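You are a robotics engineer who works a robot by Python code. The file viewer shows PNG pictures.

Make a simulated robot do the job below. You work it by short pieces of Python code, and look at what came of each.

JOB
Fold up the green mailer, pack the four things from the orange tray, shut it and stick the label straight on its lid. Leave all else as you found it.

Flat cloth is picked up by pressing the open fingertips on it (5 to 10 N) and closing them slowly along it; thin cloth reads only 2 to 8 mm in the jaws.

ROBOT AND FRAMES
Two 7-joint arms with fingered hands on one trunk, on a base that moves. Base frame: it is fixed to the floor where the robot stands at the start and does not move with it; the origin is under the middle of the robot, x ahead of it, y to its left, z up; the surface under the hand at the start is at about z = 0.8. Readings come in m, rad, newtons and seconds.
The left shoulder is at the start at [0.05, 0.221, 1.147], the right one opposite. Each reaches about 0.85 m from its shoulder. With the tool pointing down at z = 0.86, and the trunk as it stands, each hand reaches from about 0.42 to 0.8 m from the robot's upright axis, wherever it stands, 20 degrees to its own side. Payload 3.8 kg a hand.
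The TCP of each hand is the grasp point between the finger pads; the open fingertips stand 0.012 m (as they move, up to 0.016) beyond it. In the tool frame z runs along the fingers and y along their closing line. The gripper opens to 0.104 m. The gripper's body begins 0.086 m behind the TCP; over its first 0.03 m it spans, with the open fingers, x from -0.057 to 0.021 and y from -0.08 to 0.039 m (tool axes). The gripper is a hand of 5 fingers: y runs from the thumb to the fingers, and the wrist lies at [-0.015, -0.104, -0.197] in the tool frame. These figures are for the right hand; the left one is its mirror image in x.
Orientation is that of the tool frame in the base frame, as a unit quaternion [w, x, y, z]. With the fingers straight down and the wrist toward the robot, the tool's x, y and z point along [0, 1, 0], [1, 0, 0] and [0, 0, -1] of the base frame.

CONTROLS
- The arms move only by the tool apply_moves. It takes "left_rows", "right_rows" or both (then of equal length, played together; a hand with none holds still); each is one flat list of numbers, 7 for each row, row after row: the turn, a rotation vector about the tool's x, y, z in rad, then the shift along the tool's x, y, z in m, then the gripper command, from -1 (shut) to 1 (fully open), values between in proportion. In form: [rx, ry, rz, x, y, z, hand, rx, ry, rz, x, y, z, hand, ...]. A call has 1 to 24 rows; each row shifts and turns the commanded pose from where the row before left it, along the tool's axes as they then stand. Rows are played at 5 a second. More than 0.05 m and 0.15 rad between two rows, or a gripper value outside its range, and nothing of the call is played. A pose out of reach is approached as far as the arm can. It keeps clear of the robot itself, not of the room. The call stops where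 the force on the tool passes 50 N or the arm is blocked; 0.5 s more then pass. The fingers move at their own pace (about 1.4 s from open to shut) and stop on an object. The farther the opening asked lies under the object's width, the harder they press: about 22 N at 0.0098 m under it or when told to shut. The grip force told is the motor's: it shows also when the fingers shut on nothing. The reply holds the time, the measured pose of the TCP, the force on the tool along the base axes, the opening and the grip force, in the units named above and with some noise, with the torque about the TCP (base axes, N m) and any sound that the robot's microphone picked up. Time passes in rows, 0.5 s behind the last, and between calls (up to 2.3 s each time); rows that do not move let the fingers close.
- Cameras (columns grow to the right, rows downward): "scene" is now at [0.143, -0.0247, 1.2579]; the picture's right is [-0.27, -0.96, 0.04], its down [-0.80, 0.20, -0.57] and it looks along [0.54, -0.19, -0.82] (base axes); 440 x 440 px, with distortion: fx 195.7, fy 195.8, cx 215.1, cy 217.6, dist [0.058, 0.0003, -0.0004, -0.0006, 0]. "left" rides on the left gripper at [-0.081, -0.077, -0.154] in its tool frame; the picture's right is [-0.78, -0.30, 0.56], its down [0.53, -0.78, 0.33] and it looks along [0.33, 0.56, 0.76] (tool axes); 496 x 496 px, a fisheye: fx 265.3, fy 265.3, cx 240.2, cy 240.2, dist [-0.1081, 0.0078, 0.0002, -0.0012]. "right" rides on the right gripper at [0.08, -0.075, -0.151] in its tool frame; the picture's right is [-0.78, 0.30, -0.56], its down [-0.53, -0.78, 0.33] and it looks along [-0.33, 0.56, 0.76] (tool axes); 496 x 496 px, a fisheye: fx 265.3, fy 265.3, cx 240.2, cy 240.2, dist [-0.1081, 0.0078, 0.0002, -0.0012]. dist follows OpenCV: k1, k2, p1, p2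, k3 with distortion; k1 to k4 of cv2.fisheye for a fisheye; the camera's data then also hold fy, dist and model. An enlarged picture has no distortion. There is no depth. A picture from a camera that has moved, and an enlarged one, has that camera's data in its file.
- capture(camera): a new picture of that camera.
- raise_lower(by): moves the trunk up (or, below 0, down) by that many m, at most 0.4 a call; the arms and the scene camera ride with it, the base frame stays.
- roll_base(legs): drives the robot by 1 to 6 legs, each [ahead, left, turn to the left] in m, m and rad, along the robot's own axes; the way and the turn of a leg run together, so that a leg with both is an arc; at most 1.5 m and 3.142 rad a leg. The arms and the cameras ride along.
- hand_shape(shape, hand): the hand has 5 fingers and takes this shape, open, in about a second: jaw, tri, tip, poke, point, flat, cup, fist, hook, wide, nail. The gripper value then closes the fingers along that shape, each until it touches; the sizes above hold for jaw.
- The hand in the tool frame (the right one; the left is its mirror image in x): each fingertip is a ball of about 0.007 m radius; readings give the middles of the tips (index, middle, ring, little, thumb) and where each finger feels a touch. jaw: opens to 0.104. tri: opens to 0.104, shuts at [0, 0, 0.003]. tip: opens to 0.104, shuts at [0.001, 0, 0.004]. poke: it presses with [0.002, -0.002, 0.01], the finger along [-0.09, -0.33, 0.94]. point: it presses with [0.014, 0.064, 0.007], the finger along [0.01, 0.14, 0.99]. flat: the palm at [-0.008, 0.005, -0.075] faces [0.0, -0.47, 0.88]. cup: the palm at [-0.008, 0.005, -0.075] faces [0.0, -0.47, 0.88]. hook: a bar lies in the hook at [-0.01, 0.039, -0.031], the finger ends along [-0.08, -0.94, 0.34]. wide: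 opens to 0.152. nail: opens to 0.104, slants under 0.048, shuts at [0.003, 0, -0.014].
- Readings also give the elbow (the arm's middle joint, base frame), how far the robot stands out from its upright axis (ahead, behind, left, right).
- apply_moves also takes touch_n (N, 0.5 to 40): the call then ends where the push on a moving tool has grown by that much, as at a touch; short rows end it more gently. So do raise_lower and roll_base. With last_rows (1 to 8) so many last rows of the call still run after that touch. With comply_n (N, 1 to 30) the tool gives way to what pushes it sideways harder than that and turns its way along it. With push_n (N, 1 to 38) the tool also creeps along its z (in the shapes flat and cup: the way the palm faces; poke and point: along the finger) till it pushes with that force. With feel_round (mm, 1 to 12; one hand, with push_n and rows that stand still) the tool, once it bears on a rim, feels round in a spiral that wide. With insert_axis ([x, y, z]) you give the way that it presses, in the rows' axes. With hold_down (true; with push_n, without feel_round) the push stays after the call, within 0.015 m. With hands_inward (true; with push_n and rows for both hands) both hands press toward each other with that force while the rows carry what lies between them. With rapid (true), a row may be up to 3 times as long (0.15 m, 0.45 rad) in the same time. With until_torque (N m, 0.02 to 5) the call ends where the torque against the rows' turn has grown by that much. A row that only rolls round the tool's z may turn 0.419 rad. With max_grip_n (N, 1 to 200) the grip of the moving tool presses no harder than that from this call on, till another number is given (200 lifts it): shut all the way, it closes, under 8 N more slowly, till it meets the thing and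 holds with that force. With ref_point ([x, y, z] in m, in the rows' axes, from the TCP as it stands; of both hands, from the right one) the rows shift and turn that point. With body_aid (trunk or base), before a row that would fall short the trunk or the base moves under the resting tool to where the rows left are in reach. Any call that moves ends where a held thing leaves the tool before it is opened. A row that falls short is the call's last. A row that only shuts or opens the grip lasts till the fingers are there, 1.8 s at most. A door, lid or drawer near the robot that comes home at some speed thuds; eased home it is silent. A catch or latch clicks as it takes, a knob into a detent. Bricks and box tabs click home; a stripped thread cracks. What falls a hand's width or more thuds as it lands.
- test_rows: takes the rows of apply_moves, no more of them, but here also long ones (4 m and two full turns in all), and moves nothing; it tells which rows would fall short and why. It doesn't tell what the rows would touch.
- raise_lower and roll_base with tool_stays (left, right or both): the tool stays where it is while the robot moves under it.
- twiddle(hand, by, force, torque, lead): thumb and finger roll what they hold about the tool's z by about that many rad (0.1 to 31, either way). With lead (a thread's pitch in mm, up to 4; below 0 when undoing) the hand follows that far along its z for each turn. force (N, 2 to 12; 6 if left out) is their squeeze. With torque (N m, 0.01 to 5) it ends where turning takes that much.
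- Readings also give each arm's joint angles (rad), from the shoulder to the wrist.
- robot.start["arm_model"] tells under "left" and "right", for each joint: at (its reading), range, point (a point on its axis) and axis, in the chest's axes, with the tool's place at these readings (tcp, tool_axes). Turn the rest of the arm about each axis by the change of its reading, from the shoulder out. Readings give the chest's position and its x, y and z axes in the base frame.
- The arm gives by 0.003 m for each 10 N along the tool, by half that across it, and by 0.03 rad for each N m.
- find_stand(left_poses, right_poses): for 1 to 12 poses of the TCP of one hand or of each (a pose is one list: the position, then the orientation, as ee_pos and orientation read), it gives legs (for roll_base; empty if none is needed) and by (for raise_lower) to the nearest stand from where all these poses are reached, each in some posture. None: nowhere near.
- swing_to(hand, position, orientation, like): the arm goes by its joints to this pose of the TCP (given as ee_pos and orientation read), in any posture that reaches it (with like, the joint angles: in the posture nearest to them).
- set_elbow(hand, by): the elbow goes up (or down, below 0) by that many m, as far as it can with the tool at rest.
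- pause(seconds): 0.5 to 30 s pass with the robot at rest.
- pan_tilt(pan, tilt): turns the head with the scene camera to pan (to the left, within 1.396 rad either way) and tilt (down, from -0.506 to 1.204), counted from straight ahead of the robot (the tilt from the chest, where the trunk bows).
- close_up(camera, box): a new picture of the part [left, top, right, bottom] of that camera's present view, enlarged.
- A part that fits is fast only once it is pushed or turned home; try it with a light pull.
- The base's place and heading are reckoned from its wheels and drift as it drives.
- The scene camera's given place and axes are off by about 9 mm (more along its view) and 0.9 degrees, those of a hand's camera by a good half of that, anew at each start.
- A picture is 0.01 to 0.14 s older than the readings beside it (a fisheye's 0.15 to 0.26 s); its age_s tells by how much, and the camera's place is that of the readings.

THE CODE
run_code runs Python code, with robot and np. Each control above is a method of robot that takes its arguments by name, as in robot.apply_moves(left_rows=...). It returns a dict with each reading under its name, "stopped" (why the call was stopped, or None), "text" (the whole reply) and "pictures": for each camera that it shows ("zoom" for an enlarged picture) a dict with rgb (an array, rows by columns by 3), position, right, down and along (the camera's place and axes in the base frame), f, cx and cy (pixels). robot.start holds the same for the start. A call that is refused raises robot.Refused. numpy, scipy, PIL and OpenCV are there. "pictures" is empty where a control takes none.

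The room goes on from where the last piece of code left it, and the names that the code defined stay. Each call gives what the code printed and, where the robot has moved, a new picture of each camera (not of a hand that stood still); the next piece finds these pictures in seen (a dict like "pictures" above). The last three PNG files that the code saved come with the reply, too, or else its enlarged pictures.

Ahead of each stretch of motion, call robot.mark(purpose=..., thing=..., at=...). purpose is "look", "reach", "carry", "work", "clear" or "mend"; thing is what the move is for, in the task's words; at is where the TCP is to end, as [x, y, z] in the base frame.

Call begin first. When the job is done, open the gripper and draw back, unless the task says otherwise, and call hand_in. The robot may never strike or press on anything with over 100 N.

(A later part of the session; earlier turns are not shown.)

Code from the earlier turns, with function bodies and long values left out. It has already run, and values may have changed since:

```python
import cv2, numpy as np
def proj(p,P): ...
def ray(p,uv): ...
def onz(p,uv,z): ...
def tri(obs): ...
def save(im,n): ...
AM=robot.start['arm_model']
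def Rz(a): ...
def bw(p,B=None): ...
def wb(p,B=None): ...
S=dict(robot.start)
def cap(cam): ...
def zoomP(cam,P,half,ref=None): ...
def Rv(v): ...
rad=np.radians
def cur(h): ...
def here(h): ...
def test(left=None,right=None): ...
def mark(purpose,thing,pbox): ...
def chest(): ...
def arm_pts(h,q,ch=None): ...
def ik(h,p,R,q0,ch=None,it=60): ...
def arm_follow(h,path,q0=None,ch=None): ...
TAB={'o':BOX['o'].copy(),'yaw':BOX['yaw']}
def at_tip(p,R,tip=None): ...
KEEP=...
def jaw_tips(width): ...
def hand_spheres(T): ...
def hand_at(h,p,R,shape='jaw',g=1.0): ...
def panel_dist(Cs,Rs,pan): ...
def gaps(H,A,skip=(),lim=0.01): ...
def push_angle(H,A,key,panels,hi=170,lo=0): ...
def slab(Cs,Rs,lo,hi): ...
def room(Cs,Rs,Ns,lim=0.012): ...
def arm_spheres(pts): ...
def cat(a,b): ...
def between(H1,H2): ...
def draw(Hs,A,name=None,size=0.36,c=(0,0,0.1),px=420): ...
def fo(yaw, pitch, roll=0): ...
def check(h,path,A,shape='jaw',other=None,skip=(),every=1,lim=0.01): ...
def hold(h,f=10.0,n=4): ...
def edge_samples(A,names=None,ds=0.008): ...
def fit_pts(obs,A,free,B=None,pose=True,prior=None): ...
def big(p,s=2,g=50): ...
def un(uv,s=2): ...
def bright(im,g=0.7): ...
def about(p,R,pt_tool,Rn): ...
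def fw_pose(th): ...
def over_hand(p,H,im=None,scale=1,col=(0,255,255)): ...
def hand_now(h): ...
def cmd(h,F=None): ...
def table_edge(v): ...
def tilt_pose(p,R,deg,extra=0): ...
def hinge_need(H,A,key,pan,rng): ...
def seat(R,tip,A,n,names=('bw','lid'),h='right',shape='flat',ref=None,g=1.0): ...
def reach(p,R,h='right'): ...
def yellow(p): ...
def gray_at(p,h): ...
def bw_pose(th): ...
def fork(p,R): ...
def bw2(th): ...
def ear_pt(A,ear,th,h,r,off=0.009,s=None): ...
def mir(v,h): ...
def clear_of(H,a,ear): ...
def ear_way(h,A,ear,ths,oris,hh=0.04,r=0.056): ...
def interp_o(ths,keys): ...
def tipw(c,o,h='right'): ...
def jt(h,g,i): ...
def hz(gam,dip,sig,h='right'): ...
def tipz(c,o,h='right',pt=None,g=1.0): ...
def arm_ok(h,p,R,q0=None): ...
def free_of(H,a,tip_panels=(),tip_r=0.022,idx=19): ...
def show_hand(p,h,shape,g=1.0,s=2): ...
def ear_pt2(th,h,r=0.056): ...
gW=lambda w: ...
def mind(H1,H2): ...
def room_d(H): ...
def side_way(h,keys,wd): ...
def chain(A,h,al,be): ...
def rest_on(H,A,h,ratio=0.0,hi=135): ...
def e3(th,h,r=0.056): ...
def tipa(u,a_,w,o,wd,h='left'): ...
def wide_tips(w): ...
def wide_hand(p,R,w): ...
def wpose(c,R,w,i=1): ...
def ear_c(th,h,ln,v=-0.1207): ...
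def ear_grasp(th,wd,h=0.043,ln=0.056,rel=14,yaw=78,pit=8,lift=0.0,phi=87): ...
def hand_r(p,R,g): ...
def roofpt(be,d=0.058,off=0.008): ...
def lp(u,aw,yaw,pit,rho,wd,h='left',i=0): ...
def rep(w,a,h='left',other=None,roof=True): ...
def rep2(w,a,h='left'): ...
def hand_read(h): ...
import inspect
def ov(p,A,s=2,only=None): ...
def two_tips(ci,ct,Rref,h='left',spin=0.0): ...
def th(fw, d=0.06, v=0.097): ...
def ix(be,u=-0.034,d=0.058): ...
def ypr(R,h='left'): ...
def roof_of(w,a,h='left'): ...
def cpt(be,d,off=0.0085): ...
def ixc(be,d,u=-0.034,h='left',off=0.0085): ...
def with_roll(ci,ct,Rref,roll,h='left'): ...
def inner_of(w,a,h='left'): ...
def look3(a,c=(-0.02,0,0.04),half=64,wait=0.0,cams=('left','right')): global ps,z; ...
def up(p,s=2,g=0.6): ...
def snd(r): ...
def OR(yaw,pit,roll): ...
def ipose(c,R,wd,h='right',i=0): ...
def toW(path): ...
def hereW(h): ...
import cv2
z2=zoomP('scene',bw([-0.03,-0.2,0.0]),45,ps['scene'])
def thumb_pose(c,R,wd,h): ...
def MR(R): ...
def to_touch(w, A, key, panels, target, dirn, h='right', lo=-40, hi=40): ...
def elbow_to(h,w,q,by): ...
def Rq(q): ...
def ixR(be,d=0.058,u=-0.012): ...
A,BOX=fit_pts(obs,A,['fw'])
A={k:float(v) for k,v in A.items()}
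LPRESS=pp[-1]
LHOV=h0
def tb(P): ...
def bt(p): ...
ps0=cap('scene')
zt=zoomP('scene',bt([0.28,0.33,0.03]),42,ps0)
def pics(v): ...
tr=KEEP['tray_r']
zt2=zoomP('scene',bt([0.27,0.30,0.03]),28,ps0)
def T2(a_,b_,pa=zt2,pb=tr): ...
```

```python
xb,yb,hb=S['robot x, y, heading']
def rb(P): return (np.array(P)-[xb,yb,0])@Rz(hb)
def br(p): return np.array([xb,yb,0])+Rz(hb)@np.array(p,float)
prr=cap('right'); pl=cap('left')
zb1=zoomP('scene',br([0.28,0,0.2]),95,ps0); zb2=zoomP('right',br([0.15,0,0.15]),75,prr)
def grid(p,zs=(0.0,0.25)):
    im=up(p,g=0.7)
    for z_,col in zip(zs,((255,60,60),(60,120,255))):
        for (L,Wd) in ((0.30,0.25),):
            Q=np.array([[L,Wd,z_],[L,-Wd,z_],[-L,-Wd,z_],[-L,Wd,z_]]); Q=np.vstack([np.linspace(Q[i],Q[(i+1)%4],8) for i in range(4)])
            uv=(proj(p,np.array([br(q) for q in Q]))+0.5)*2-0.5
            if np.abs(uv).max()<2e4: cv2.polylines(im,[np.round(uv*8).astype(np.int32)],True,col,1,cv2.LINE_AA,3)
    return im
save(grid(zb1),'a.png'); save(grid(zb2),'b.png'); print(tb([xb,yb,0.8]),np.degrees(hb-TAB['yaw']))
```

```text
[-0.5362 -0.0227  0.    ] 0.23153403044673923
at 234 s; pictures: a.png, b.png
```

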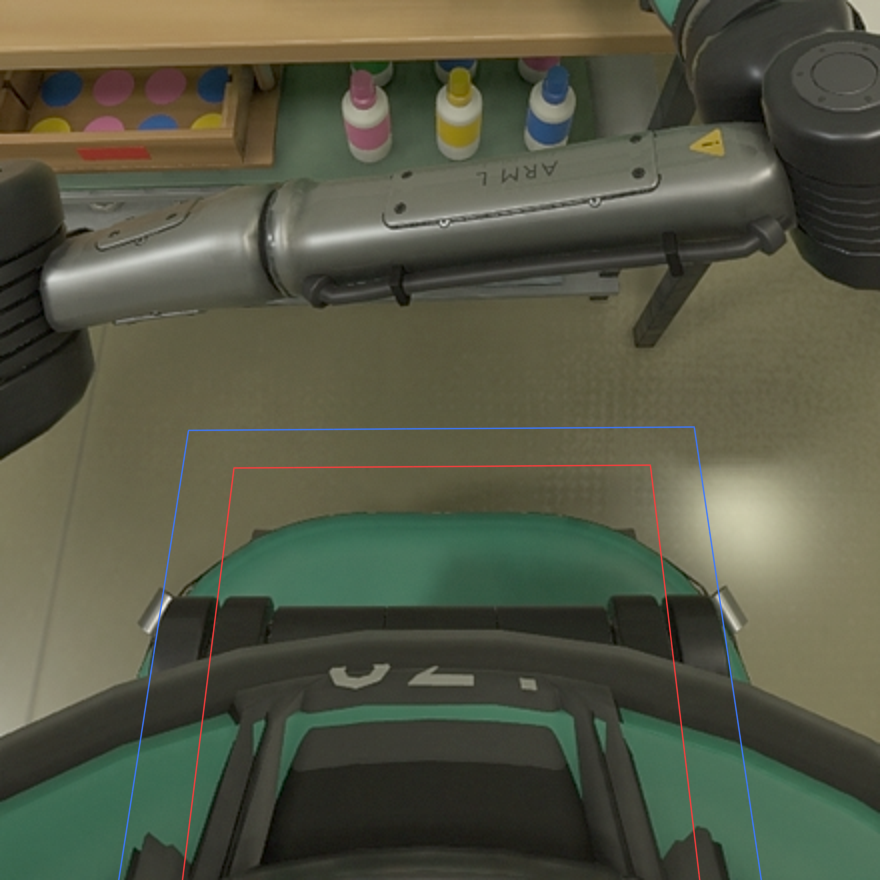

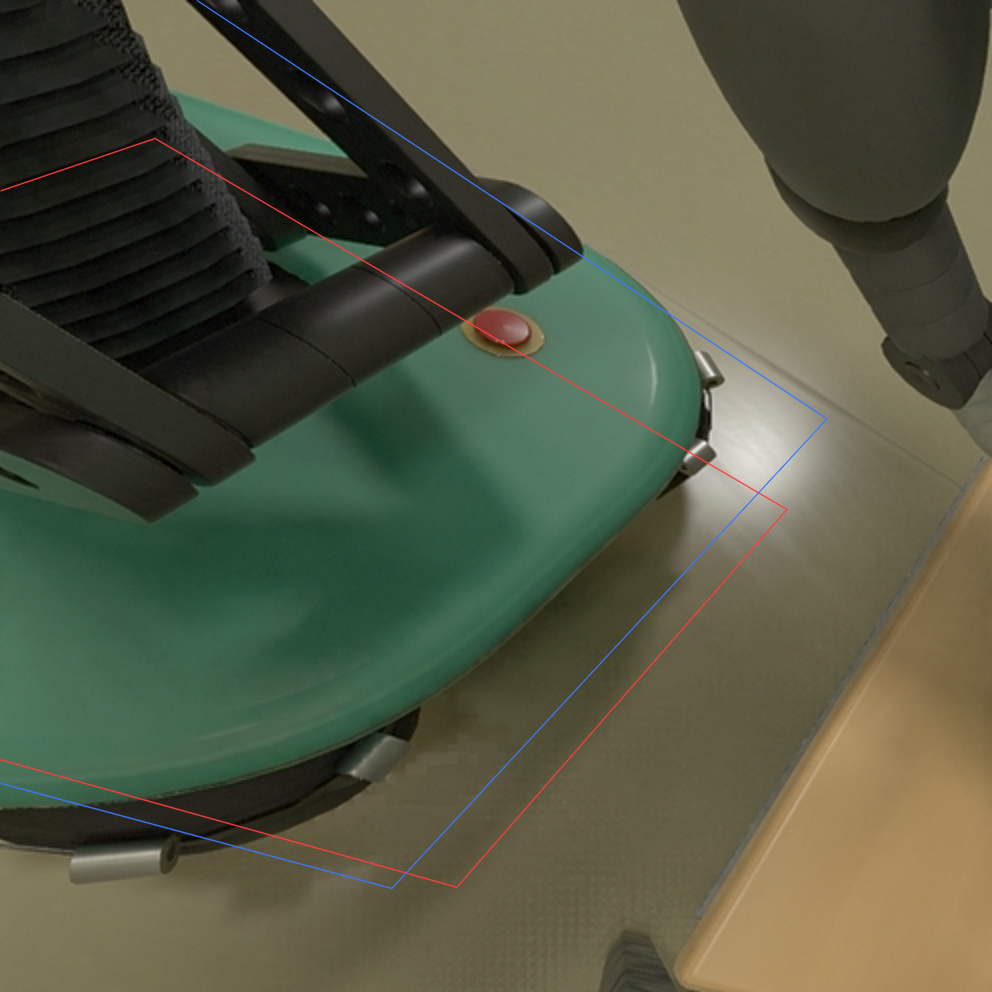

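```python
for a_,b_ in (((155,610),(707,370)),((730,610),(122,862)),((260,535),(698,458)),((625,535),(378,757)),((722,598),(150,520)),((165,598),(580,250))):
    X,e=tri([(zb1,un(a_)),(zb2,un(b_))]); print(rb(X).round(3),np.hypot(*rb(X)[:2]).round(3),e)
for z_ in (0.1,0.15,0.2): print(z_,rb(onz(zb1,un((440,512)),z_)).round(3),rb(onz(zb2,un((560,590)),z_)).round(3))
print('leg foot',tb(onz(zb1,un((645,347)),0.0)).round(3))
for z_ in (0.1,0.15,0.2,0.25): print('low shelf',z_,tb(onz(zb1,un((618,293)),z_)).round(3))
pl=cap('left'); zq=zoomP('left',bt([-0.12,-0.15,-0.6]),60,pl); save(up(zq,g=0.6),'a.png')
zq2=zoomP('scene',bt([-0.12,-0.1,-0.55]),50,KEEP.get('x',ps0)); save(up(zq2,g=0.6),'b.png')
```

```text
[0.163 0.284 0.138] 0.327 [0.0017, 0.0017]
[ 0.159 -0.283  0.14 ] 0.324 [0.0028, 0.0028]
[0.221 0.185 0.139] 0.288 [0.0018, 0.0018]
[ 0.22  -0.181  0.165] 0.285 [0.0038, 0.0038]
[ 0.174 -0.162  0.525] 0.238 [0.0294, 0.0294]
[0.146 0.188 0.396] 0.238 [0.0288, 0.0288]
0.1 [0.244 0.002 0.1  ] [0.211 0.006 0.1  ]
0.15 [0.24  0.002 0.15 ] [ 0.222 -0.006  0.15 ]
0.2 [0.235 0.002 0.2  ] [ 0.233 -0.019  0.2  ]
leg foot [-0.104 -0.283 -0.8  ]
low shelf 0.1 [-0.066 -0.237 -0.7  ]
low shelf 0.15 [-0.08  -0.228 -0.65 ]
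low shelf 0.2 [-0.094 -0.219 -0.6  ]
low shelf 0.25 [-0.108 -0.21  -0.55 ]
at 234 s; pictures: a.png, b.png
```

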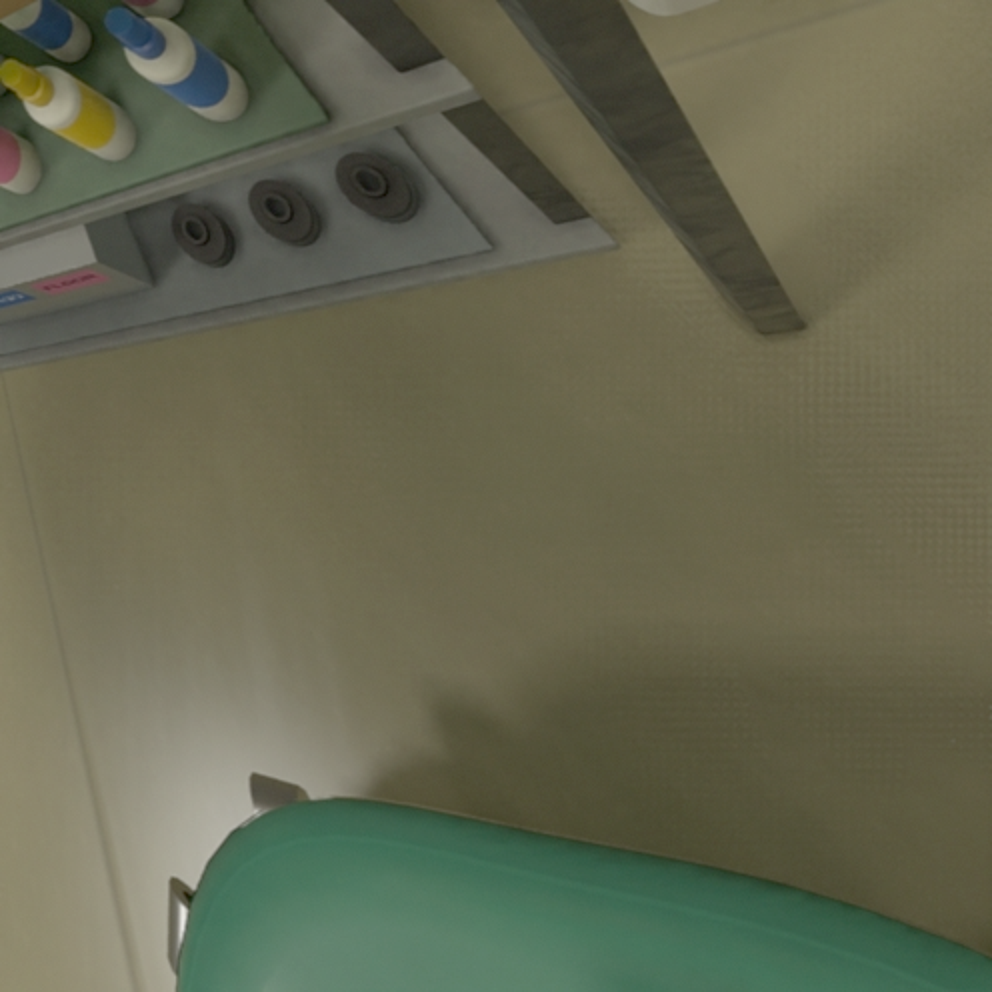

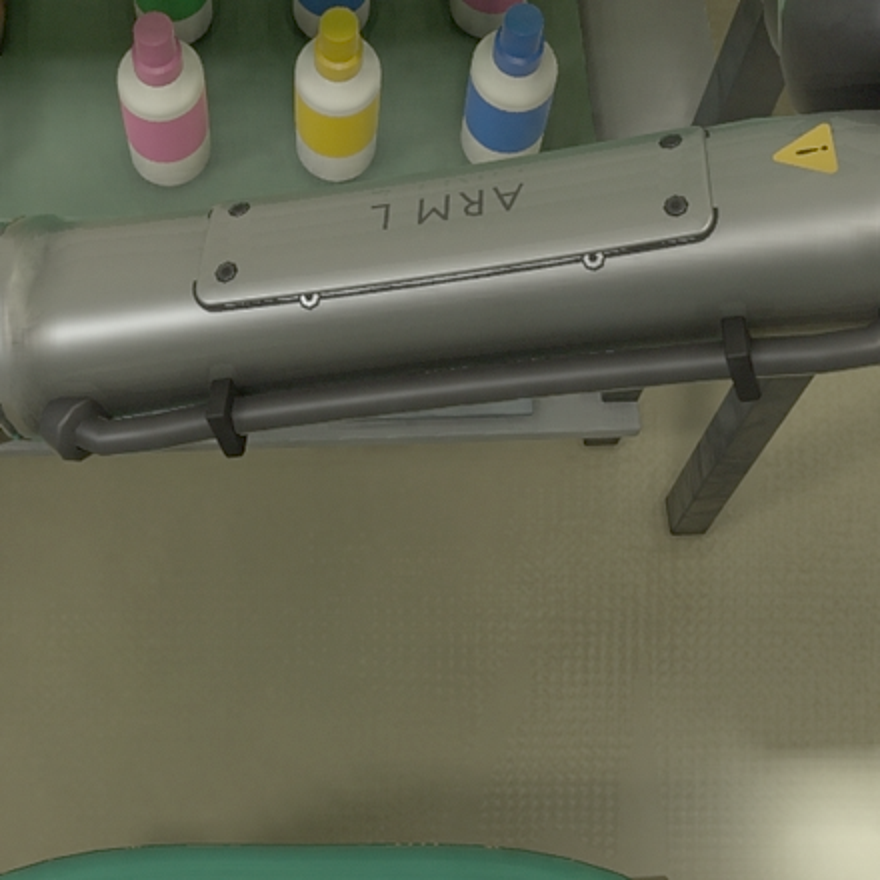

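```python
from scipy.optimize import least_squares
tang=[(zb1,(440,607)),(zb1,(350,607)),(zb2,(300,290)),(zb2,(430,232)),(zb2,(300,415)),(zb2,(440,330))]
def fk(x):
    out=[]
    for p,uv in tang:
        o=rb(p['position']); d=ray(p,un(uv))[0]@Rz(hb); n=np.array([d[2],-d[0]]); n/=np.linalg.norm(n)
        out.append(abs(n@(x[:2]-o[[0,2]]))-x[2])
    return out
s_=least_squares(fk,[0.14,0.45,0.035]); print(s_.x,s_.fun)
X,e=tri([(zq,un((618,245))),(zq2,un((640,432)))]); print('low shelf',tb(X).round(3),e)
X,e=tri([(zq,un((770,333))),(zq2,un((672,533)))]); print('white leg foot',tb(X).round(3),e)
X,e=tri([(zq,un((478,95))),(z2,un((216,745)))]); print('mid shelf',tb(X).round(3),e)
print({k:np.round(np.array(AM['left'][k]),3).tolist() for k in ('point',)})
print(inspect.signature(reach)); print(np.array(S['chest position']),S['trunk travel left (down, up)'])
```

```text
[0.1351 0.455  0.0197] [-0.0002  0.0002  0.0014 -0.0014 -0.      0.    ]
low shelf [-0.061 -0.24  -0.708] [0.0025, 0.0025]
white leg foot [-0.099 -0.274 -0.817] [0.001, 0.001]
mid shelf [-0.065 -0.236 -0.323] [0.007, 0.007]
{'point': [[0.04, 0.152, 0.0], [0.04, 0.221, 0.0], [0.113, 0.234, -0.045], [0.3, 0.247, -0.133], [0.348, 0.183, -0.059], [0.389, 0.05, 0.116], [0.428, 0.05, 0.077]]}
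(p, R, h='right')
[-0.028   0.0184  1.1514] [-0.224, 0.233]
at 234 s; pictures: none, as the robot has not moved
```

```python
TAB0=dict(TAB); BOX0=dict(BOX)
def t2b(p,R=None):
    q=wb(bt(p)); 
    return q if R is None else (q,Rz(TAB['yaw']-BOX['yaw'])@R)
def chest_at(u,v,hd=0.0,dz=0.0,dx=0.0):
    # chest pose in the box frame for a stand given in the table frame
    pc=rb(S['chest position'])+[dx,0,dz]; Rc=Rz(hb).T@np.array(S['chest axes']).T; uu,ss,vt=np.linalg.svd(Rc); Rc=uu@vt
    P=np.array([u,v,-0.8])+Rz(rad(hd))@pc
    return t2b(P,Rz(rad(hd))@Rc)
CH0=chest_at(-0.5362,-0.0227,0.23); print(CH0[0],chest()[0])
def room2(Cs,Rs,Ns,lim=0.012):
    X=tb(bw(Cs))@Rz(rad(1.6)); out={}
    Y=X-np.array([-0.105,0,0]); e2=np.array([0.149,0,0.264]); L=np.linalg.norm(e2); e2=e2/L; e3=np.array([e2[2],0,-e2[0]])
    Yc=np.stack([Y@e2,Y[:,1],Y@e3],1)
    for n,d in (('card',slab(Yc,Rs,[0,0.29,0],[L,0.725,0.006])),('cardback',slab(X,Rs,[-0.02,0.29,0],[0.09,0.725,0.06])),('block',slab(X,Rs,[0.29,0.44,0],[0.42,0.58,0.083]))):
        i=d.argmin(); out[n]=(d[i],Ns[i])
    return out
def arm_sph(pts):
    Cs=[];Rs=[];Ns=[]
    for t in np.linspace(0,1,12): Cs.append(pts[3]*(1-t)+pts[5]*t); Rs.append(0.055 if t==0 else (0.048 if t==1 else 0.038)); Ns.append('elbow' if t==0 else 'forearm')
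    for t in np.linspace(0.3,0.9,5): Cs.append(pts[1]*(1-t)+pts[3]*t); Rs.append(0.05); Ns.append('upper')
    return np.array(Cs),np.array(Rs),np.array(Ns)
def swivels(h,w,ch,seeds=None):
    out=[]
    seeds=seeds or [(0.7,0.2,-0.2,1.3,0.3,-1.2,0.0),(0.8,0.6,-0.7,1.3,0.7,-1.2,0),(0.7,-0.2,0.3,1.3,-0.3,-1.2,0),(1.3,1.0,-1.3,1.3,1.0,-1.2,0.5),(1.8,0.8,-2.0,1.3,1.5,-0.8,0.5)]
    for s in seeds:
        q,e=ik(h,w[0],w[1],np.array(s,float),ch)
        if e<1e-3: out.append((q,arm_pts(h,q,ch)[2]))
    return out
ITEM=dict(wipes=(0.332,0.2875,-2,0.105),cloth=(0.212,0.2515,-1,0.109),green=(0.200,0.323,7.5,0.083),pink=(0.345,0.378,-12,0.085))
ch=chest_at(-0.375,-0.02)
for n,(u_,v_,y_,L_) in ITEM.items():
    for dy,ro in ((0,10),(0,20),(0,30),(10,20),(10,30),(18,25)):
        p_,R_=t2b([u_,v_,0.021],OR(y_+dy,0,ro)); H=hand_at('left',p_,R_,'jaw',1.0); res=[]
        for q,pts in swivels('left',(p_,R_),ch):
            d=room2(*cat(H,arm_sph(pts))); k=min(d,key=lambda k:d[k][0]); res.append('%s:%s %.0f e%s'%(k,d[k][1],d[k][0]*1000,tb(bw(pts[3])).round(2)))
        print(n,dy,ro,gaps(H,A,lim=0.04),res)
```

```text
[-0.525  -0.0447  0.3514] [-0.525  -0.0447  0.3514]
wipes 0 10 [] ['card:forearm -20 e[-0.1   0.27  0.17]', 'card:forearm -30 e[-0.1   0.32  0.2 ]', 'card:forearm 26 e[-0.09  0.21  0.17]', 'card:forearm -38 e[-0.09  0.35  0.26]', 'card:forearm -9 e[-0.07  0.35  0.34]']
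wipes 0 20 [] ['card:forearm -7 e[-0.1   0.27  0.17]', 'card:forearm -29 e[-0.09  0.31  0.2 ]', 'card:forearm 42 e[-0.1   0.2   0.16]', 'card:forearm -38 e[-0.08  0.34  0.26]', 'card:forearm -7 e[-0.06  0.33  0.34]']
wipes 0 30 [] ['card:forearm 7 e[-0.1   0.26  0.17]', 'card:forearm -23 e[-0.09  0.3   0.2 ]', 'card:forearm 55 e[-0.1   0.19  0.16]', 'card:forearm -30 e[-0.07  0.33  0.26]', 'card:forearm -3 e[-0.05  0.31  0.34]']
wipes 10 20 [] ['card:forearm 8 e[-0.09  0.25  0.18]', 'card:forearm -23 e[-0.08  0.3   0.21]', 'card:forearm 53 e[-0.09  0.19  0.17]', 'card:forearm -30 e[-0.07  0.33  0.27]', 'card:forearm -3 e[-0.05  0.31  0.34]']
wipes 10 30 [] ['card:forearm 22 e[-0.08  0.24  0.18]', 'card:forearm -3 e[-0.08  0.28  0.21]', 'card:forearm 66 e[-0.09  0.18  0.17]', 'card:forearm -18 e[-0.06  0.3   0.27]', 'card:forearm 9 e[-0.04  0.29  0.33]']
wipes 18 25 [] ['card:forearm 28 e[-0.08  0.23  0.19]', 'card:forearm 2 e[-0.07  0.27  0.22]', 'card:forearm 67 e[-0.08  0.18  0.19]', 'card:forearm -11 e[-0.06  0.29  0.27]', 'card:forearm 11 e[-0.04  0.28  0.33]']
cloth 0 10 ['wL:cam -4.3'] ['card:forearm -8 e[-0.19  0.29  0.1 ]', 'card:forearm -37 e[-0.18  0.38  0.17]', 'card:forearm 42 e[-0.19  0.16  0.09]', 'card:forearm -31 e[-0.15  0.43  0.27]', 'card:forearm -29 e[-0.13  0.42  0.36]']
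cloth 0 20 ['lid:cam 36.2', 'wL:cam -8.0'] ['card:forearm 8 e[-0.19  0.29  0.1 ]', 'card:forearm -22 e[-0.17  0.37  0.17]', 'card:forearm 66 e[-0.2   0.16  0.09]', 'card:forearm -25 e[-0.14  0.41  0.27]', 'card:forearm -16 e[-0.11  0.4   0.37]']
cloth 0 30 ['bw:cam 34.8', 'lid:cam 20.9', 'wL:cam -2.8', 'ebL:cam 37.2', 'oL:cam 35.6', 'sL:cam 37.7'] ['card:forearm 20 e[-0.18  0.29  0.1 ]', 'card:forearm -10 e[-0.16  0.36  0.17]', 'cardback:thumb 73 e[-0.2   0.16  0.08]', 'card:forearm -16 e[-0.12  0.4   0.26]', 'card:forearm 0 e[-0.09  0.37  0.37]']
cloth 10 20 ['wL:cam 17.2'] ['card:forearm 19 e[-0.18  0.28  0.1 ]', 'card:forearm -14 e[-0.16  0.36  0.16]', 'cardback:thumb 79 e[-0.19  0.15  0.09]', 'card:forearm -24 e[-0.13  0.4   0.26]', 'card:forearm -7 e[-0.09  0.38  0.37]']
cloth 10 30 ['lid:cam 34.8', 'wL:wrist -12.9'] ['card:forearm 29 e[-0.17  0.27  0.11]', 'card:forearm -5 e[-0.14  0.34  0.17]', 'cardback:thumb 79 e[-0.19  0.15  0.09]', 'card:forearm -14 e[-0.11  0.38  0.26]', 'card:forearm 10 e[-0.07  0.35  0.37]']
cloth 18 25 ['wL:wrist -2.9'] ['card:forearm 31 e[-0.16  0.26  0.11]', 'card:forearm -7 e[-0.14  0.34  0.16]', 'cardback:thumb 86 e[-0.18  0.14  0.1 ]', 'card:forearm -17 e[-0.11  0.38  0.26]', 'card:forearm 8 e[-0.07  0.35  0.37]']
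green 0 10 [] ['card:forearm -38 e[-0.21  0.32  0.1 ]', 'card:forearm -33 e[-0.2   0.41  0.18]', 'card:forearm -2 e[-0.19  0.19  0.09]', 'card:forearm -38 e[-0.18  0.45  0.28]', 'card:forearm -37 e[-0.16  0.44  0.36]']
green 0 20 ['wL:cam 32.4'] ['card:forearm -26 e[-0.2   0.32  0.11]', 'card:forearm -36 e[-0.19  0.4   0.18]', 'card:forearm 21 e[-0.19  0.18  0.08]', 'card:forearm -31 e[-0.16  0.44  0.27]', 'card:forearm -36 e[-0.13  0.42  0.37]']
green 0 30 ['wL:cam 22.2'] ['card:forearm -13 e[-0.2   0.31  0.11]', 'card:forearm -32 e[-0.18  0.39  0.18]', 'card:forearm 43 e[-0.2   0.18  0.08]', 'card:forearm -38 e[-0.15  0.42  0.27]', 'card:forearm -32 e[-0.11  0.4   0.37]']
green 10 20 [] ['card:forearm -17 e[-0.19  0.3   0.11]', 'card:forearm -34 e[-0.18  0.39  0.17]', 'card:forearm 37 e[-0.18  0.17  0.09]', 'card:forearm -38 e[-0.15  0.42  0.27]', 'card:forearm -31 e[-0.12  0.41  0.37]']
green 10 30 [] ['card:forearm -5 e[-0.18  0.3   0.11]', 'card:forearm -31 e[-0.16  0.37  0.17]', 'cardback:thumb 54 e[-0.18  0.18  0.09]', 'card:forearm -32 e[-0.13  0.41  0.27]', 'card:forearm -21 e[-0.1   0.38  0.37]']
green 18 25 [] ['card:forearm -3 e[-0.17  0.29  0.11]', 'card:forearm -31 e[-0.16  0.37  0.17]', 'cardback:thumb 57 e[-0.17  0.17  0.1 ]', 'card:forearm -36 e[-0.13  0.4   0.27]', 'card:forearm -20 e[-0.1   0.38  0.37]']
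pink 0 10 [] ['card:forearm -35 e[-0.08  0.3   0.22]', 'card:forearm -29 e[-0.09  0.33  0.23]', 'card:forearm -38 e[-0.07  0.27  0.22]', 'card:forearm -38 e[-0.09  0.35  0.27]', 'card:forearm -27 e[-0.08  0.35  0.31]']
pink 0 20 [] ['card:forearm -34 e[-0.09  0.3   0.2 ]', 'card:forearm -31 e[-0.1   0.34  0.22]', 'card:forearm -28 e[-0.08  0.26  0.19]', 'card:forearm -38 e[-0.09  0.36  0.27]', 'card:forearm -21 e[-0.08  0.36  0.32]']
pink 0 30 [] ['card:forearm -33 e[-0.1   0.3   0.18]', 'card:forearm -32 e[-0.1   0.34  0.21]', 'card:forearm -13 e[-0.1   0.25  0.17]', 'card:forearm -38 e[-0.09  0.36  0.27]', 'card:forearm -19 e[-0.07  0.35  0.33]']
pink 10 20 [] ['card:forearm -38 e[-0.09  0.29  0.2 ]', 'card:forearm -29 e[-0.09  0.33  0.22]', 'card:forearm -16 e[-0.08  0.25  0.19]', 'card:forearm -37 e[-0.08  0.35  0.27]', 'card:forearm -17 e[-0.07  0.35  0.32]']
pink 10 30 [] ['card:forearm -38 e[-0.09  0.29  0.19]', 'card:forearm -32 e[-0.09  0.32  0.22]', 'card:forearm -1 e[-0.09  0.24  0.18]', 'card:forearm -34 e[-0.08  0.34  0.27]', 'card:forearm -17 e[-0.06  0.33  0.33]']
pink 18 25 [] ['card:forearm -31 e[-0.08  0.28  0.2 ]', 'card:forearm -37 e[-0.08  0.31  0.23]', 'card:forearm 1 e[-0.07  0.24  0.2 ]', 'card:forearm -28 e[-0.07  0.33  0.27]', 'card:forearm -15 e[-0.06  0.32  0.32]']
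at 234 s; pictures: none, as the robot has not moved
```

```python
def with_box(u,v,yaw):
    return {'o':bt([u,v,0]),'yaw':TAB['yaw']+rad(yaw)}
BOXN=with_box(0.075,-0.085,1.6)
def base_gap(u,v,hd):
    pts=np.array([[0.24,0.0],[0.24,0.12],[0.243,0.19],[0.185,0.30],[0.14,0.305],[0.24,-0.12],[0.243,-0.19],[0.185,-0.30],[0.14,-0.305],[-0.3,0.2],[-0.3,-0.2],[-0.18,0.305],[-0.18,-0.305]])
    P=np.array([u,v])+pts@Rz(rad(hd))[:2,:2].T
    shelf=min(-0.055-0.028*(p[1]+0.24)-0.008-p[0] for p in P)
    edge=np.vstack([np.linspace(P[i],P[j],10) for i,j in ((0,1),(1,2),(2,3),(3,4),(0,5),(5,6),(6,7),(7,8))])
    leg=np.linalg.norm(edge-[-0.095,-0.28],axis=1).min()-0.025
    return round(shelf,3),round(leg,3)
def ev(stand,verbose=True,picks=None):
    global BOX
    keep=BOX; BOX=BOXN
    try:
        ch=chest_at(*stand); print('stand',stand,'base gaps',base_gap(*stand[:3]),'shoulder',tb(bw(arm_pts('left',np.zeros(7),ch)[2][1])).round(3))
        for n,(dy,ro) in (picks or dict(wipes=(0,10),cloth=(0,10),green=(0,22),pink=(6,25))).items():
            u_,v_,y_,L_=ITEM[n]; p_,R_=t2b([u_,v_,0.021],OR(y_+dy,0,ro)); H=hand_at('left',p_,R_,'jaw',1.0); res=[]
            for q,pts in swivels('left',(p_,R_),ch):
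                HA=cat(H,arm_sph(pts)); d=room2(*HA); k=min(d,key=lambda k:d[k][0]); g=gaps(HA,A,lim=0.03)
                res.append('%s %.0f e%s %s'%(k,d[k][0]*1000,tb(bw(pts[3])).round(2),g[:1] if g else ''))
            print('  ',n,res)
        for nm,p_,R_ in (('place box',np.array([0.02,0,0.016]),OR(-90,0,10)),('place lemon',np.array([0.0,0.03,0.03]),OR(0,0,22)),('place lemon90',np.array([0.02,0,0.03]),OR(-90,0,22))):
            sw=swivels('left',(p_,R_),ch); print('  ',nm,[(q.round(1).tolist(),'%.0f'%(1000*room2(*arm_sph(pts))['card'][0])) for q,pts in sw[:3]])
    finally: BOX=keep
for st in ((-0.39,-0.10,-25),(-0.39,-0.15,-25),(-0.385,-0.09,-12),(-0.42,-0.12,-40)): ev(st)
```

```text
stand (-0.39, -0.1, -25) base gaps (np.float64(0.021), np.float64(0.078)) shoulder [-0.251  0.079  0.346]
   wipes ['card 3 e[-0.1   0.24  0.16] ', 'card -33 e[-0.1   0.32  0.27] ', 'card 74 e[-0.06  0.14  0.13] ', 'card -18 e[-0.08  0.32  0.32] ', 'card -7 e[-0.08  0.31  0.34] ']
   cloth ['card 9 e[-0.21  0.26  0.12] ', 'card -0 e[-0.12  0.32  0.44] ', 'card 49 e[-0.16  0.11  0.07] ', 'card -14 e[-0.15  0.36  0.38] ', 'card -16 e[-0.18  0.36  0.31] ']
   green ['card -6 e[-0.21  0.27  0.13] ', 'card -12 e[-0.11  0.32  0.45] ', 'card 41 e[-0.17  0.13  0.07] ', 'card -26 e[-0.16  0.36  0.38] ', 'card -28 e[-0.19  0.36  0.3 ] ']
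   pink ['card -26 e[-0.09  0.26  0.18] ', 'card -38 e[-0.09  0.31  0.27] ', 'card 39 e[-0.06  0.18  0.15] ', 'card -26 e[-0.08  0.31  0.32] ', 'card -10 e[-0.07  0.31  0.34] ']
   place box [([0.1, 0.6, -0.0, 2.1, 1.0, -1.4, -0.8], '58'), ([0.3, 1.2, -0.5, 2.1, 1.3, -0.9, -0.5], '44'), ([0.2, 0.0, 0.3, 2.1, 0.6, -1.8, -1.2], '186')]
   place lemon [([0.2, 0.3, -0.4, 2.2, -0.5, -2.0, 0.5], '129'), ([0.9, 0.9, -1.1, 2.2, 0.3, -2.0, 1.4], '29'), ([-0.0, -0.4, -0.2, 2.2, -1.0, -1.5, 0.1], '306')]
   place lemon90 [([-0.0, 0.7, -0.0, 2.3, 0.9, -1.2, -0.8], '65'), ([0.3, 1.3, -0.5, 2.3, 1.0, -0.7, -0.3], '59'), ([0.0, 0.1, 0.2, 2.3, 0.6, -1.6, -1.2], '179')]
stand (-0.39, -0.15, -25) base gaps (np.float64(0.022), np.float64(0.058)) shoulder [-0.251  0.029  0.346]
   wipes ['card 27 e[-0.09  0.2   0.17] ', 'card -15 e[-0.1   0.27  0.28] ', 'card 85 e[-0.06  0.12  0.15] ', 'card -9 e[-0.09  0.27  0.32] ', 'card -1 e[-0.08  0.27  0.34] ']
   cloth ['card 24 e[-0.21  0.22  0.12] ', 'card 12 e[-0.12  0.27  0.45] ', 'card 49 e[-0.15  0.09  0.08] ', 'card -1 e[-0.17  0.31  0.38] ', 'card -3 e[-0.2   0.32  0.31] ']
   green ['card 9 e[-0.22  0.23  0.13] ', 'card -0 e[-0.12  0.27  0.45] ', 'card 42 e[-0.16  0.11  0.08] ', 'card -13 e[-0.17  0.31  0.38] ', 'card -15 e[-0.21  0.32  0.3 ] ']
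   pink ['card 5 e[-0.08  0.22  0.2 ] ', 'card -25 e[-0.08  0.26  0.26] ', 'block 41 e[-0.05  0.16  0.17] ', 'card -25 e[-0.07  0.26  0.31] ', 'card -7 e[-0.06  0.25  0.34] ']
   place box [([-0.1, 0.7, 0.2, 2.1, 1.1, -1.4, -0.9], '91'), ([0.1, 1.5, -0.4, 2.1, 1.5, -0.7, -0.7], '83'), ([0.1, 0.1, 0.4, 2.1, 0.7, -1.8, -1.2], '211')]
   place lemon [([0.1, 0.4, -0.3, 2.3, -0.4, -1.9, 0.5], '148'), ([0.4, 0.9, -0.6, 2.3, 0.1, -2.0, 1.1], '55'), ([-0.1, -0.3, -0.0, 2.3, -0.8, -1.5, -0.0], '338')]
   place lemon90 [([-0.2, 0.8, 0.2, 2.3, 1.0, -1.2, -0.9], '103'), ([0.1, 1.7, -0.5, 2.3, 1.1, -0.4, -0.3], '105'), ([-0.0, 0.1, 0.4, 2.3, 0.7, -1.6, -1.3], '206')]
stand (-0.385, -0.09, -12) base gaps (np.float64(0.037), np.float64(0.058)) shoulder [-0.29   0.116  0.346]
   wipes ['card 5 e[-0.1   0.24  0.16] ', 'card -33 e[-0.1   0.3   0.21] ', 'card 58 e[-0.08  0.16  0.15] ', 'card -31 e[-0.09  0.32  0.28] ', 'card -5 e[-0.07  0.32  0.34] ']
   cloth ['card 5 e[-0.2   0.27  0.11] ', 'card -22 e[-0.19  0.37  0.25] ', 'card 49 e[-0.17  0.13  0.08] ', 'card -21 e[-0.17  0.38  0.32] ', 'card -20 e[-0.16  0.38  0.35] ']
   green ['card -11 e[-0.21  0.29  0.12] ', 'card -32 e[-0.19  0.38  0.27] ', 'card 37 e[-0.18  0.15  0.08] ', 'card -34 e[-0.18  0.38  0.32] ', 'card -33 e[-0.17  0.38  0.35] ']
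   pink ['card -22 e[-0.09  0.26  0.19] ', 'card -30 e[-0.09  0.3   0.22] ', 'card 22 e[-0.07  0.2   0.17] ', 'card -38 e[-0.09  0.32  0.28] ', 'card -13 e[-0.07  0.31  0.33] ']
   place box [([0.4, 0.4, -0.3, 1.9, 0.9, -1.4, -0.8], '69'), ([0.6, 0.8, -0.7, 1.9, 1.2, -1.1, -0.6], '37'), ([0.3, -0.1, -0.0, 1.9, 0.5, -1.8, -1.2], '187')]
   place lemon [([0.4, 0.1, -0.6, 2.1, -0.5, -1.9, 0.5], '147'), ([0.6, 0.4, -0.8, 2.1, -0.2, -2.0, 0.8], '85'), ([0.1, -0.4, -0.4, 2.1, -1.0, -1.5, 0.1], '301')]
   place lemon90 [([0.3, 0.5, -0.4, 2.1, 0.8, -1.3, -0.8], '69'), ([0.6, 0.9, -0.7, 2.1, 1.0, -1.0, -0.6], '51'), ([0.2, -0.0, -0.1, 2.1, 0.5, -1.6, -1.2], '181')]
stand (-0.42, -0.12, -40) base gaps (np.float64(0.016), np.float64(0.087)) shoulder [-0.239  0.017  0.346]
   wipes ['card 28 e[-0.09  0.2   0.17] ', 'card 39 e[-0.05  0.23  0.4 ] ', 'card 86 e[-0.05  0.12  0.14] ', 'card 16 e[-0.07  0.25  0.37] ', 'card -11 e[-0.09  0.27  0.31] ']
   cloth ['card 25 e[-0.21  0.21  0.13] ', 'card 24 e[-0.1   0.24  0.47] ', 'card 49 e[-0.15  0.09  0.08] ', 'card 7 e[-0.14  0.28  0.42] ', 'card -0 e[-0.21  0.3   0.29] ']
   green ['card 11 e[-0.22  0.22  0.14] ', 'card 15 e[-0.09  0.23  0.48] ', 'card 42 e[-0.16  0.11  0.08] ', 'card -6 e[-0.15  0.29  0.42] ', 'card -12 e[-0.21  0.3   0.28] ']
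   pink ['card 6 e[-0.08  0.22  0.2 ] ', 'block 41 e[0.02 0.14 0.39] ', 'block 41 e[-0.05  0.15  0.17] ', 'card 3 e[-0.05  0.24  0.35] ', 'card -22 e[-0.07  0.26  0.31] ']
   place box [([-0.4, 0.7, 0.5, 2.2, 1.2, -1.3, -0.9], '91'), ([0.4, 1.9, -0.9, 2.2, 1.9, -0.3, -0.9], '124'), ([0.0, 0.1, 0.7, 2.2, 0.8, -1.8, -1.2], '201')]
   place lemon [([-0.1, 0.4, 0.0, 2.4, -0.3, -1.9, 0.6], '131'), ([0.1, 1.2, -0.4, 2.4, 0.4, -1.9, 1.4], '44'), ([-0.0, -0.3, 0.2, 2.4, -0.8, -1.6, 0.0], '321')]
   place lemon90 [([-0.5, 0.7, 0.6, 2.3, 1.1, -1.1, -0.9], '109'), ([0.4, 2.0, -1.0, 2.3, 0.6, -0.2, 0.4], '141'), ([-0.1, 0.1, 0.6, 2.3, 0.8, -1.6, -1.2], '196')]
at 234 s; pictures: none, as the robot has not moved
```

```python
import inspect
names=[n for n,v in globals().items() if inspect.isfunction(v)]
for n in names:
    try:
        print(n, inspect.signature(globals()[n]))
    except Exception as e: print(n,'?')
print(A)
print(BOX)
print(BOXN)
print(TAB)
print(S.keys())
ps={c:cap(c) for c in ('scene','left','right')}
```

```text
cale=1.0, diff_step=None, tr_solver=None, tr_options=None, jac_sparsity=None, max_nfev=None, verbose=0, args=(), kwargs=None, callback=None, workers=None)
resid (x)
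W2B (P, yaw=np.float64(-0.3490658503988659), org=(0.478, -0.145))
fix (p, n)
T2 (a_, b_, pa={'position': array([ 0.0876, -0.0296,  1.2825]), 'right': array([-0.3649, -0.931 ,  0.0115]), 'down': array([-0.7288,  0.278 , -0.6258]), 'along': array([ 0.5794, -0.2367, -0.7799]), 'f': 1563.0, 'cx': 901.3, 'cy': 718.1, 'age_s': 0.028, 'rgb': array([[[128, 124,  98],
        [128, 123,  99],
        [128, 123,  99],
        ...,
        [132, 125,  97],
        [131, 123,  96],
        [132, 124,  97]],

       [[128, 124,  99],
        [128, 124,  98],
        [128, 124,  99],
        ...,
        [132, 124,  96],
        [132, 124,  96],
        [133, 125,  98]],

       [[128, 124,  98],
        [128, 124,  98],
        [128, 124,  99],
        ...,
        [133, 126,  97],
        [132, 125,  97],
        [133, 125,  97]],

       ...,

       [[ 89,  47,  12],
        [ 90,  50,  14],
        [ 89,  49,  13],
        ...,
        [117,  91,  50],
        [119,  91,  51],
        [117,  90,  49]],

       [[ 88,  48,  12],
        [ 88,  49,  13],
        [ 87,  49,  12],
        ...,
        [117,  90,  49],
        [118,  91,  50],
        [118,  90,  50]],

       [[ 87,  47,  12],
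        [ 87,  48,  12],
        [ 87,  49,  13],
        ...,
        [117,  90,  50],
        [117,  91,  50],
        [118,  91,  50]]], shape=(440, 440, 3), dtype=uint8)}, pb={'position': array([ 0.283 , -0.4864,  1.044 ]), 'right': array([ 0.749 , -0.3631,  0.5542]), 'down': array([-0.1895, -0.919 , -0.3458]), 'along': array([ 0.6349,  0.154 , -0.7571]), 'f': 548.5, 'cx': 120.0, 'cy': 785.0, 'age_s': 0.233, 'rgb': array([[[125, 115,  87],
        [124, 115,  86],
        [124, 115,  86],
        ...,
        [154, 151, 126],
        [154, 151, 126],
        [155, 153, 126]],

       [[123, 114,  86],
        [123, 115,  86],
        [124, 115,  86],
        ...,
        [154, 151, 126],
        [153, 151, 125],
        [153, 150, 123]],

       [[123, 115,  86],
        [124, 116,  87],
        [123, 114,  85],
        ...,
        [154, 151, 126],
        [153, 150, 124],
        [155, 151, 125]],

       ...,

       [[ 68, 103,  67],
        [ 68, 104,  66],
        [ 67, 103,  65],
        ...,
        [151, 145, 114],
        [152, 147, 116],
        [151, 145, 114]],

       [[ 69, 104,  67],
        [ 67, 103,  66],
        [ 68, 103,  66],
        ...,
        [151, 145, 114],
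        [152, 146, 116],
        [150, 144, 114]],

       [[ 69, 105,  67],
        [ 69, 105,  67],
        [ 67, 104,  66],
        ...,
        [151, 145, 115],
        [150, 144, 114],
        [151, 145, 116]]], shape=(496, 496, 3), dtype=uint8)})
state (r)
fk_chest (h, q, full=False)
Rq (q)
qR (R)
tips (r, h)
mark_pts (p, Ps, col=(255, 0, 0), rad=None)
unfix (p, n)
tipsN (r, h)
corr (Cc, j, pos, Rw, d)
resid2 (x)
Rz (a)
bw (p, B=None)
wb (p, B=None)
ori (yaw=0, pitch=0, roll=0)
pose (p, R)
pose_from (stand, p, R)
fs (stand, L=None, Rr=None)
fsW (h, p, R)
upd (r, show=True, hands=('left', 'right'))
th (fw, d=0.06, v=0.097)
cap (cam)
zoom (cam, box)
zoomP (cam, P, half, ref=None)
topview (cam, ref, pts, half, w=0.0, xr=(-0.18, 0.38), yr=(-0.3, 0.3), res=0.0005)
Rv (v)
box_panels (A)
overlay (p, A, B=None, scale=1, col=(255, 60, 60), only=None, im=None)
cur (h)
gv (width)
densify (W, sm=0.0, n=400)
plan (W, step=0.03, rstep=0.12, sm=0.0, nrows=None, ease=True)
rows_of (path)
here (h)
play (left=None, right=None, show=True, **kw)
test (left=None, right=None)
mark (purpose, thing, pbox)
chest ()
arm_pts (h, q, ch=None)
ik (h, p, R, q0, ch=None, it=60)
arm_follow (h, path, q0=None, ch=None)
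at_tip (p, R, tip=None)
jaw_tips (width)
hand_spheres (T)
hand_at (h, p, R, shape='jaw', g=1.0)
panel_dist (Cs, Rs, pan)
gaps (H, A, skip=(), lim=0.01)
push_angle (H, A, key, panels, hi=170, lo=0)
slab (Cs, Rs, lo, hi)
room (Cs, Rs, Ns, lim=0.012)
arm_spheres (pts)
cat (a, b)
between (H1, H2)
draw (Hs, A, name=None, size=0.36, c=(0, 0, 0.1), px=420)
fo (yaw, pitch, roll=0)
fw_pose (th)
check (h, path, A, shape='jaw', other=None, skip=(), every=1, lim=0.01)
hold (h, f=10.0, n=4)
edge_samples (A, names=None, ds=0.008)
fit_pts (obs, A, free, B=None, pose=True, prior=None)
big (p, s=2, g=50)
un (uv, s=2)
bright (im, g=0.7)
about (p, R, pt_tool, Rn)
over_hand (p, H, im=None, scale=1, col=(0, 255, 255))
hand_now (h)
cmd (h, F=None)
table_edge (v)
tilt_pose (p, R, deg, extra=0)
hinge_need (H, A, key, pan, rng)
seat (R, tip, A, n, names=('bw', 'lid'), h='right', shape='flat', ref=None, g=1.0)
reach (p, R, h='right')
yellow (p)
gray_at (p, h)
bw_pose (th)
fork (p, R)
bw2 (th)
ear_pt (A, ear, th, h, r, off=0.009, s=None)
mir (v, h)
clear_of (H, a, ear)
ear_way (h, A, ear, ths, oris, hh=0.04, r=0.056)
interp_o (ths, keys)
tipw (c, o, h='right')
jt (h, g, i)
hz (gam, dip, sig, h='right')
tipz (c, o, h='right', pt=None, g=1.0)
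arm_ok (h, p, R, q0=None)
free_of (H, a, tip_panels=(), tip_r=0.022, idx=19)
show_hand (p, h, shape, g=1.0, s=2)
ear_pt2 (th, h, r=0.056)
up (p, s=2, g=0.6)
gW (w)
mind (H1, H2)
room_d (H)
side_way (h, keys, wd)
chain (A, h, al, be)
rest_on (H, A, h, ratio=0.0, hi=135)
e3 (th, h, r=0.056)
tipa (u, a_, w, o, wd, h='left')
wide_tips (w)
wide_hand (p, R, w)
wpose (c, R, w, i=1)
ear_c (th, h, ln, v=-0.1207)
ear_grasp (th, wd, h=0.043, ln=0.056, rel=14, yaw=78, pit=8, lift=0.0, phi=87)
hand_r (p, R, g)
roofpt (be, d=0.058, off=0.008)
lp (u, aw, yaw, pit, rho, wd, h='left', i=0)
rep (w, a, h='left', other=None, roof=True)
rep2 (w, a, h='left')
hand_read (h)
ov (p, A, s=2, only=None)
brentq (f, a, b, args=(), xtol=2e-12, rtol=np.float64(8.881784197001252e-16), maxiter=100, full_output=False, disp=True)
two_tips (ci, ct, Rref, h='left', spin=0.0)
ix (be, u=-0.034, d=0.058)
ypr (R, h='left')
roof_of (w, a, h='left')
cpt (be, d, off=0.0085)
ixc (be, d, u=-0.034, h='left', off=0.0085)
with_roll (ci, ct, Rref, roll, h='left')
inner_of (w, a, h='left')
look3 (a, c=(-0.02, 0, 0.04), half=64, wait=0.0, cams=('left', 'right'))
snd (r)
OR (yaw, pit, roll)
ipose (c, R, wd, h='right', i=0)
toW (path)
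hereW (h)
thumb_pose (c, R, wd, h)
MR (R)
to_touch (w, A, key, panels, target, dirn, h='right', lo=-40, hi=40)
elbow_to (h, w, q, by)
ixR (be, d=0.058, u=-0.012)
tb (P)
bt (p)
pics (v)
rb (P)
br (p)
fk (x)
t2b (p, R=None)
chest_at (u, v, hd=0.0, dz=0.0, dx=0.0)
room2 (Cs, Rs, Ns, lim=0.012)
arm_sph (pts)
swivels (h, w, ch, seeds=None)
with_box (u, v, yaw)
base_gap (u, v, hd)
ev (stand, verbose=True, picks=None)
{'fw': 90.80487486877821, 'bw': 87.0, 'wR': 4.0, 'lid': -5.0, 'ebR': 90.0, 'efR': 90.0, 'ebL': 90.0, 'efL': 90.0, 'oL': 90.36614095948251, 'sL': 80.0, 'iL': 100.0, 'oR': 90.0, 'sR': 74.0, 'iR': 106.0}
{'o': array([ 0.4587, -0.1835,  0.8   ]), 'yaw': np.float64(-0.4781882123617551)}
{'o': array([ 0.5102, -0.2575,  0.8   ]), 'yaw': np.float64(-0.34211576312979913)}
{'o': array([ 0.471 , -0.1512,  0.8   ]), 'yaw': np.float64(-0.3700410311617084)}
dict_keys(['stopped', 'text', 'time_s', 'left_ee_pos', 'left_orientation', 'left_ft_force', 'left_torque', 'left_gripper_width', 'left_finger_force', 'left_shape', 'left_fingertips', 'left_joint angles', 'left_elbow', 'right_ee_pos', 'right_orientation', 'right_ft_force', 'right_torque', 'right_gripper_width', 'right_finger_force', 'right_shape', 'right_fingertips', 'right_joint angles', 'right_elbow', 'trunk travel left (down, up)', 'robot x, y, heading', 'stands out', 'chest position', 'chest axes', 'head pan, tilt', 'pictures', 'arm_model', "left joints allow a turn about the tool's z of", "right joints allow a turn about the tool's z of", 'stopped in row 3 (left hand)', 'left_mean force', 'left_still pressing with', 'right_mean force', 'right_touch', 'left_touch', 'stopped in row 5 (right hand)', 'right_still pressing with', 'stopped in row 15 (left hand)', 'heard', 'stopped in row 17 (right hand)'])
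at 234 s; pictures: none, as the robot has not moved
```

```python
np.set_printoptions(precision=3,suppress=True)
print(OR(0,0,0)); print(OR(30,0,0)); print(OR(0,30,0)); print(OR(0,0,30)); print(MR(OR(0,0,0)))
print('hz',hz(0,45,0)); print(hz(30,45,0)); print(hz(0,45,90)); print(hz(0,45,90,'left'))
print(here('left'),LPRESS,LHOV)
print(cur('right'),S['right_still pressing with'] if 'right_still pressing with' in S else None)
print(S['text'])
save(up(ps['scene']),'a.png'); save(ov(ps['left'],A),'b.png'); save(ov(ps['right'],A),'c.png')
```

```text
[[ 0.  1.  0.]
 [ 1.  0.  0.]
 [ 0.  0. -1.]]
[[-0.5    0.866  0.   ]
 [ 0.866  0.5    0.   ]
 [ 0.     0.    -1.   ]]
[[ 0.     0.866  0.5  ]
 [ 1.     0.     0.   ]
 [ 0.     0.5   -0.866]]
[[ 0.     1.     0.   ]
 [ 0.866  0.     0.5  ]
 [ 0.5    0.    -0.866]]
[[ 0.  1.  0.]
 [ 1.  0.  0.]
 [ 0.  0. -1.]]
hz [[ 0.707  0.     0.707]
 [ 0.    -1.     0.   ]
 [ 0.707  0.    -0.707]]
[[ 0.612  0.5    0.612]
 [ 0.354 -0.866  0.354]
 [ 0.707  0.    -0.707]]
[[ 0.     0.707  0.707]
 [ 1.    -0.     0.   ]
 [ 0.     0.707 -0.707]]
[[-0.     0.707  0.707]
 [ 1.     0.     0.   ]
 [-0.     0.707 -0.707]]
(array([-0.088, -0.109,  0.079]), array([[-0.178,  0.888,  0.424],
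       [ 0.969,  0.082,  0.234],
       [ 0.173,  0.453, -0.875]]), np.float64(-0.32692307692307687)) (array([-0.087, -0.107,  0.065]), array([[-0.172,  0.903,  0.393],
       [ 0.967,  0.079,  0.242],
       [ 0.188,  0.422, -0.887]]), np.float64(-0.32692307692307687)) (array([-0.087, -0.109,  0.083]), array([[-0.172,  0.903,  0.393],
       [ 0.967,  0.079,  0.242],
       [ 0.188,  0.422, -0.887]]), np.float64(-0.32692307692307687))
(array([-0.009, -0.116,  0.032]), array([[-0.992, -0.062,  0.109],
       [-0.059,  0.998,  0.034],
       [-0.11 ,  0.027, -0.993]])) 20
time_s: 234.1
left_ee_pos: [0.3302, -0.2399, 0.8788]
left_orientation: [0.139, 0.79, 0.559, 0.208]
left_ft_force: [-4.0, 5.0, 20.7]
left_torque: [-0.4, -0.57, 0.04]
left_gripper_width: 0.0383
left_finger_force: 0.0
left_shape: jaw
left_fingertips: [[-0.0058, 0.0272, 0.0045], [0.0105, 0.0254, 0.0049], [0.0277, 0.0254, 0.0001], [0.0415, 0.0267, -0.0129], [-0.0003, -0.025, 0.0029]]
left_touch: [[-0.0095, 0.0286, 0.012], -, -, -, -]
left_joint angles: [0.798, -0.024, -1.353, 1.803, -0.508, -1.84, 1.127]
left_elbow: [0.249, 0.1095, 0.9184]
right_ee_pos: [0.3974, -0.2828, 0.8316]
right_orientation: [0.057, 0.207, 0.977, 0.002]
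right_ft_force: [-4.9, -4.3, 18.3]
right_still pressing with: 20
right_torque: [0.03, 0.04, 0.02]
right_gripper_width: 0.011
right_finger_force: 22.2
right_shape: wide
right_fingertips: [[0.0046, 0.0118, 0.004], [-0.0111, 0.0121, 0.0015], [-0.0272, 0.0115, -0.0013], [-0.0424, 0.0102, -0.0113], [0.001, -0.0077, 0.0004]]
right_touch: [[0.0048, 0.0074, 0.0031], [-0.01, 0.0073, 0.0016], [-0.0275, 0.0058, -0.0002], [-0.0433, 0.0048, -0.0121], [0.0009, -0.0019, 0.0016]]
right_joint angles: [1.189, 0.866, -1.216, 1.62, -1.415, 1.026, 2.133]
right_elbow: [0.0335, -0.466, 1.0501]
left joints allow a turn about the tool's z of: [3.665, -0.524]
trunk travel left (down, up): [-0.224, 0.233]
robot x, y, heading: [-0.0371, 0.0216, -0.366]
stands out: [0.571, 0.368, 0.345, 0.5]
chest position: [-0.028, 0.0184, 1.1514]
chest axes: [[0.9233, -0.3585, -0.1377], [0.3618, 0.9322, -0.0005], [0.1285, -0.0494, 0.9905]]
head pan, tilt: [-0.002, 0.749]
heard: click, click
at 234 s; pictures: a.png, b.png, c.png
```

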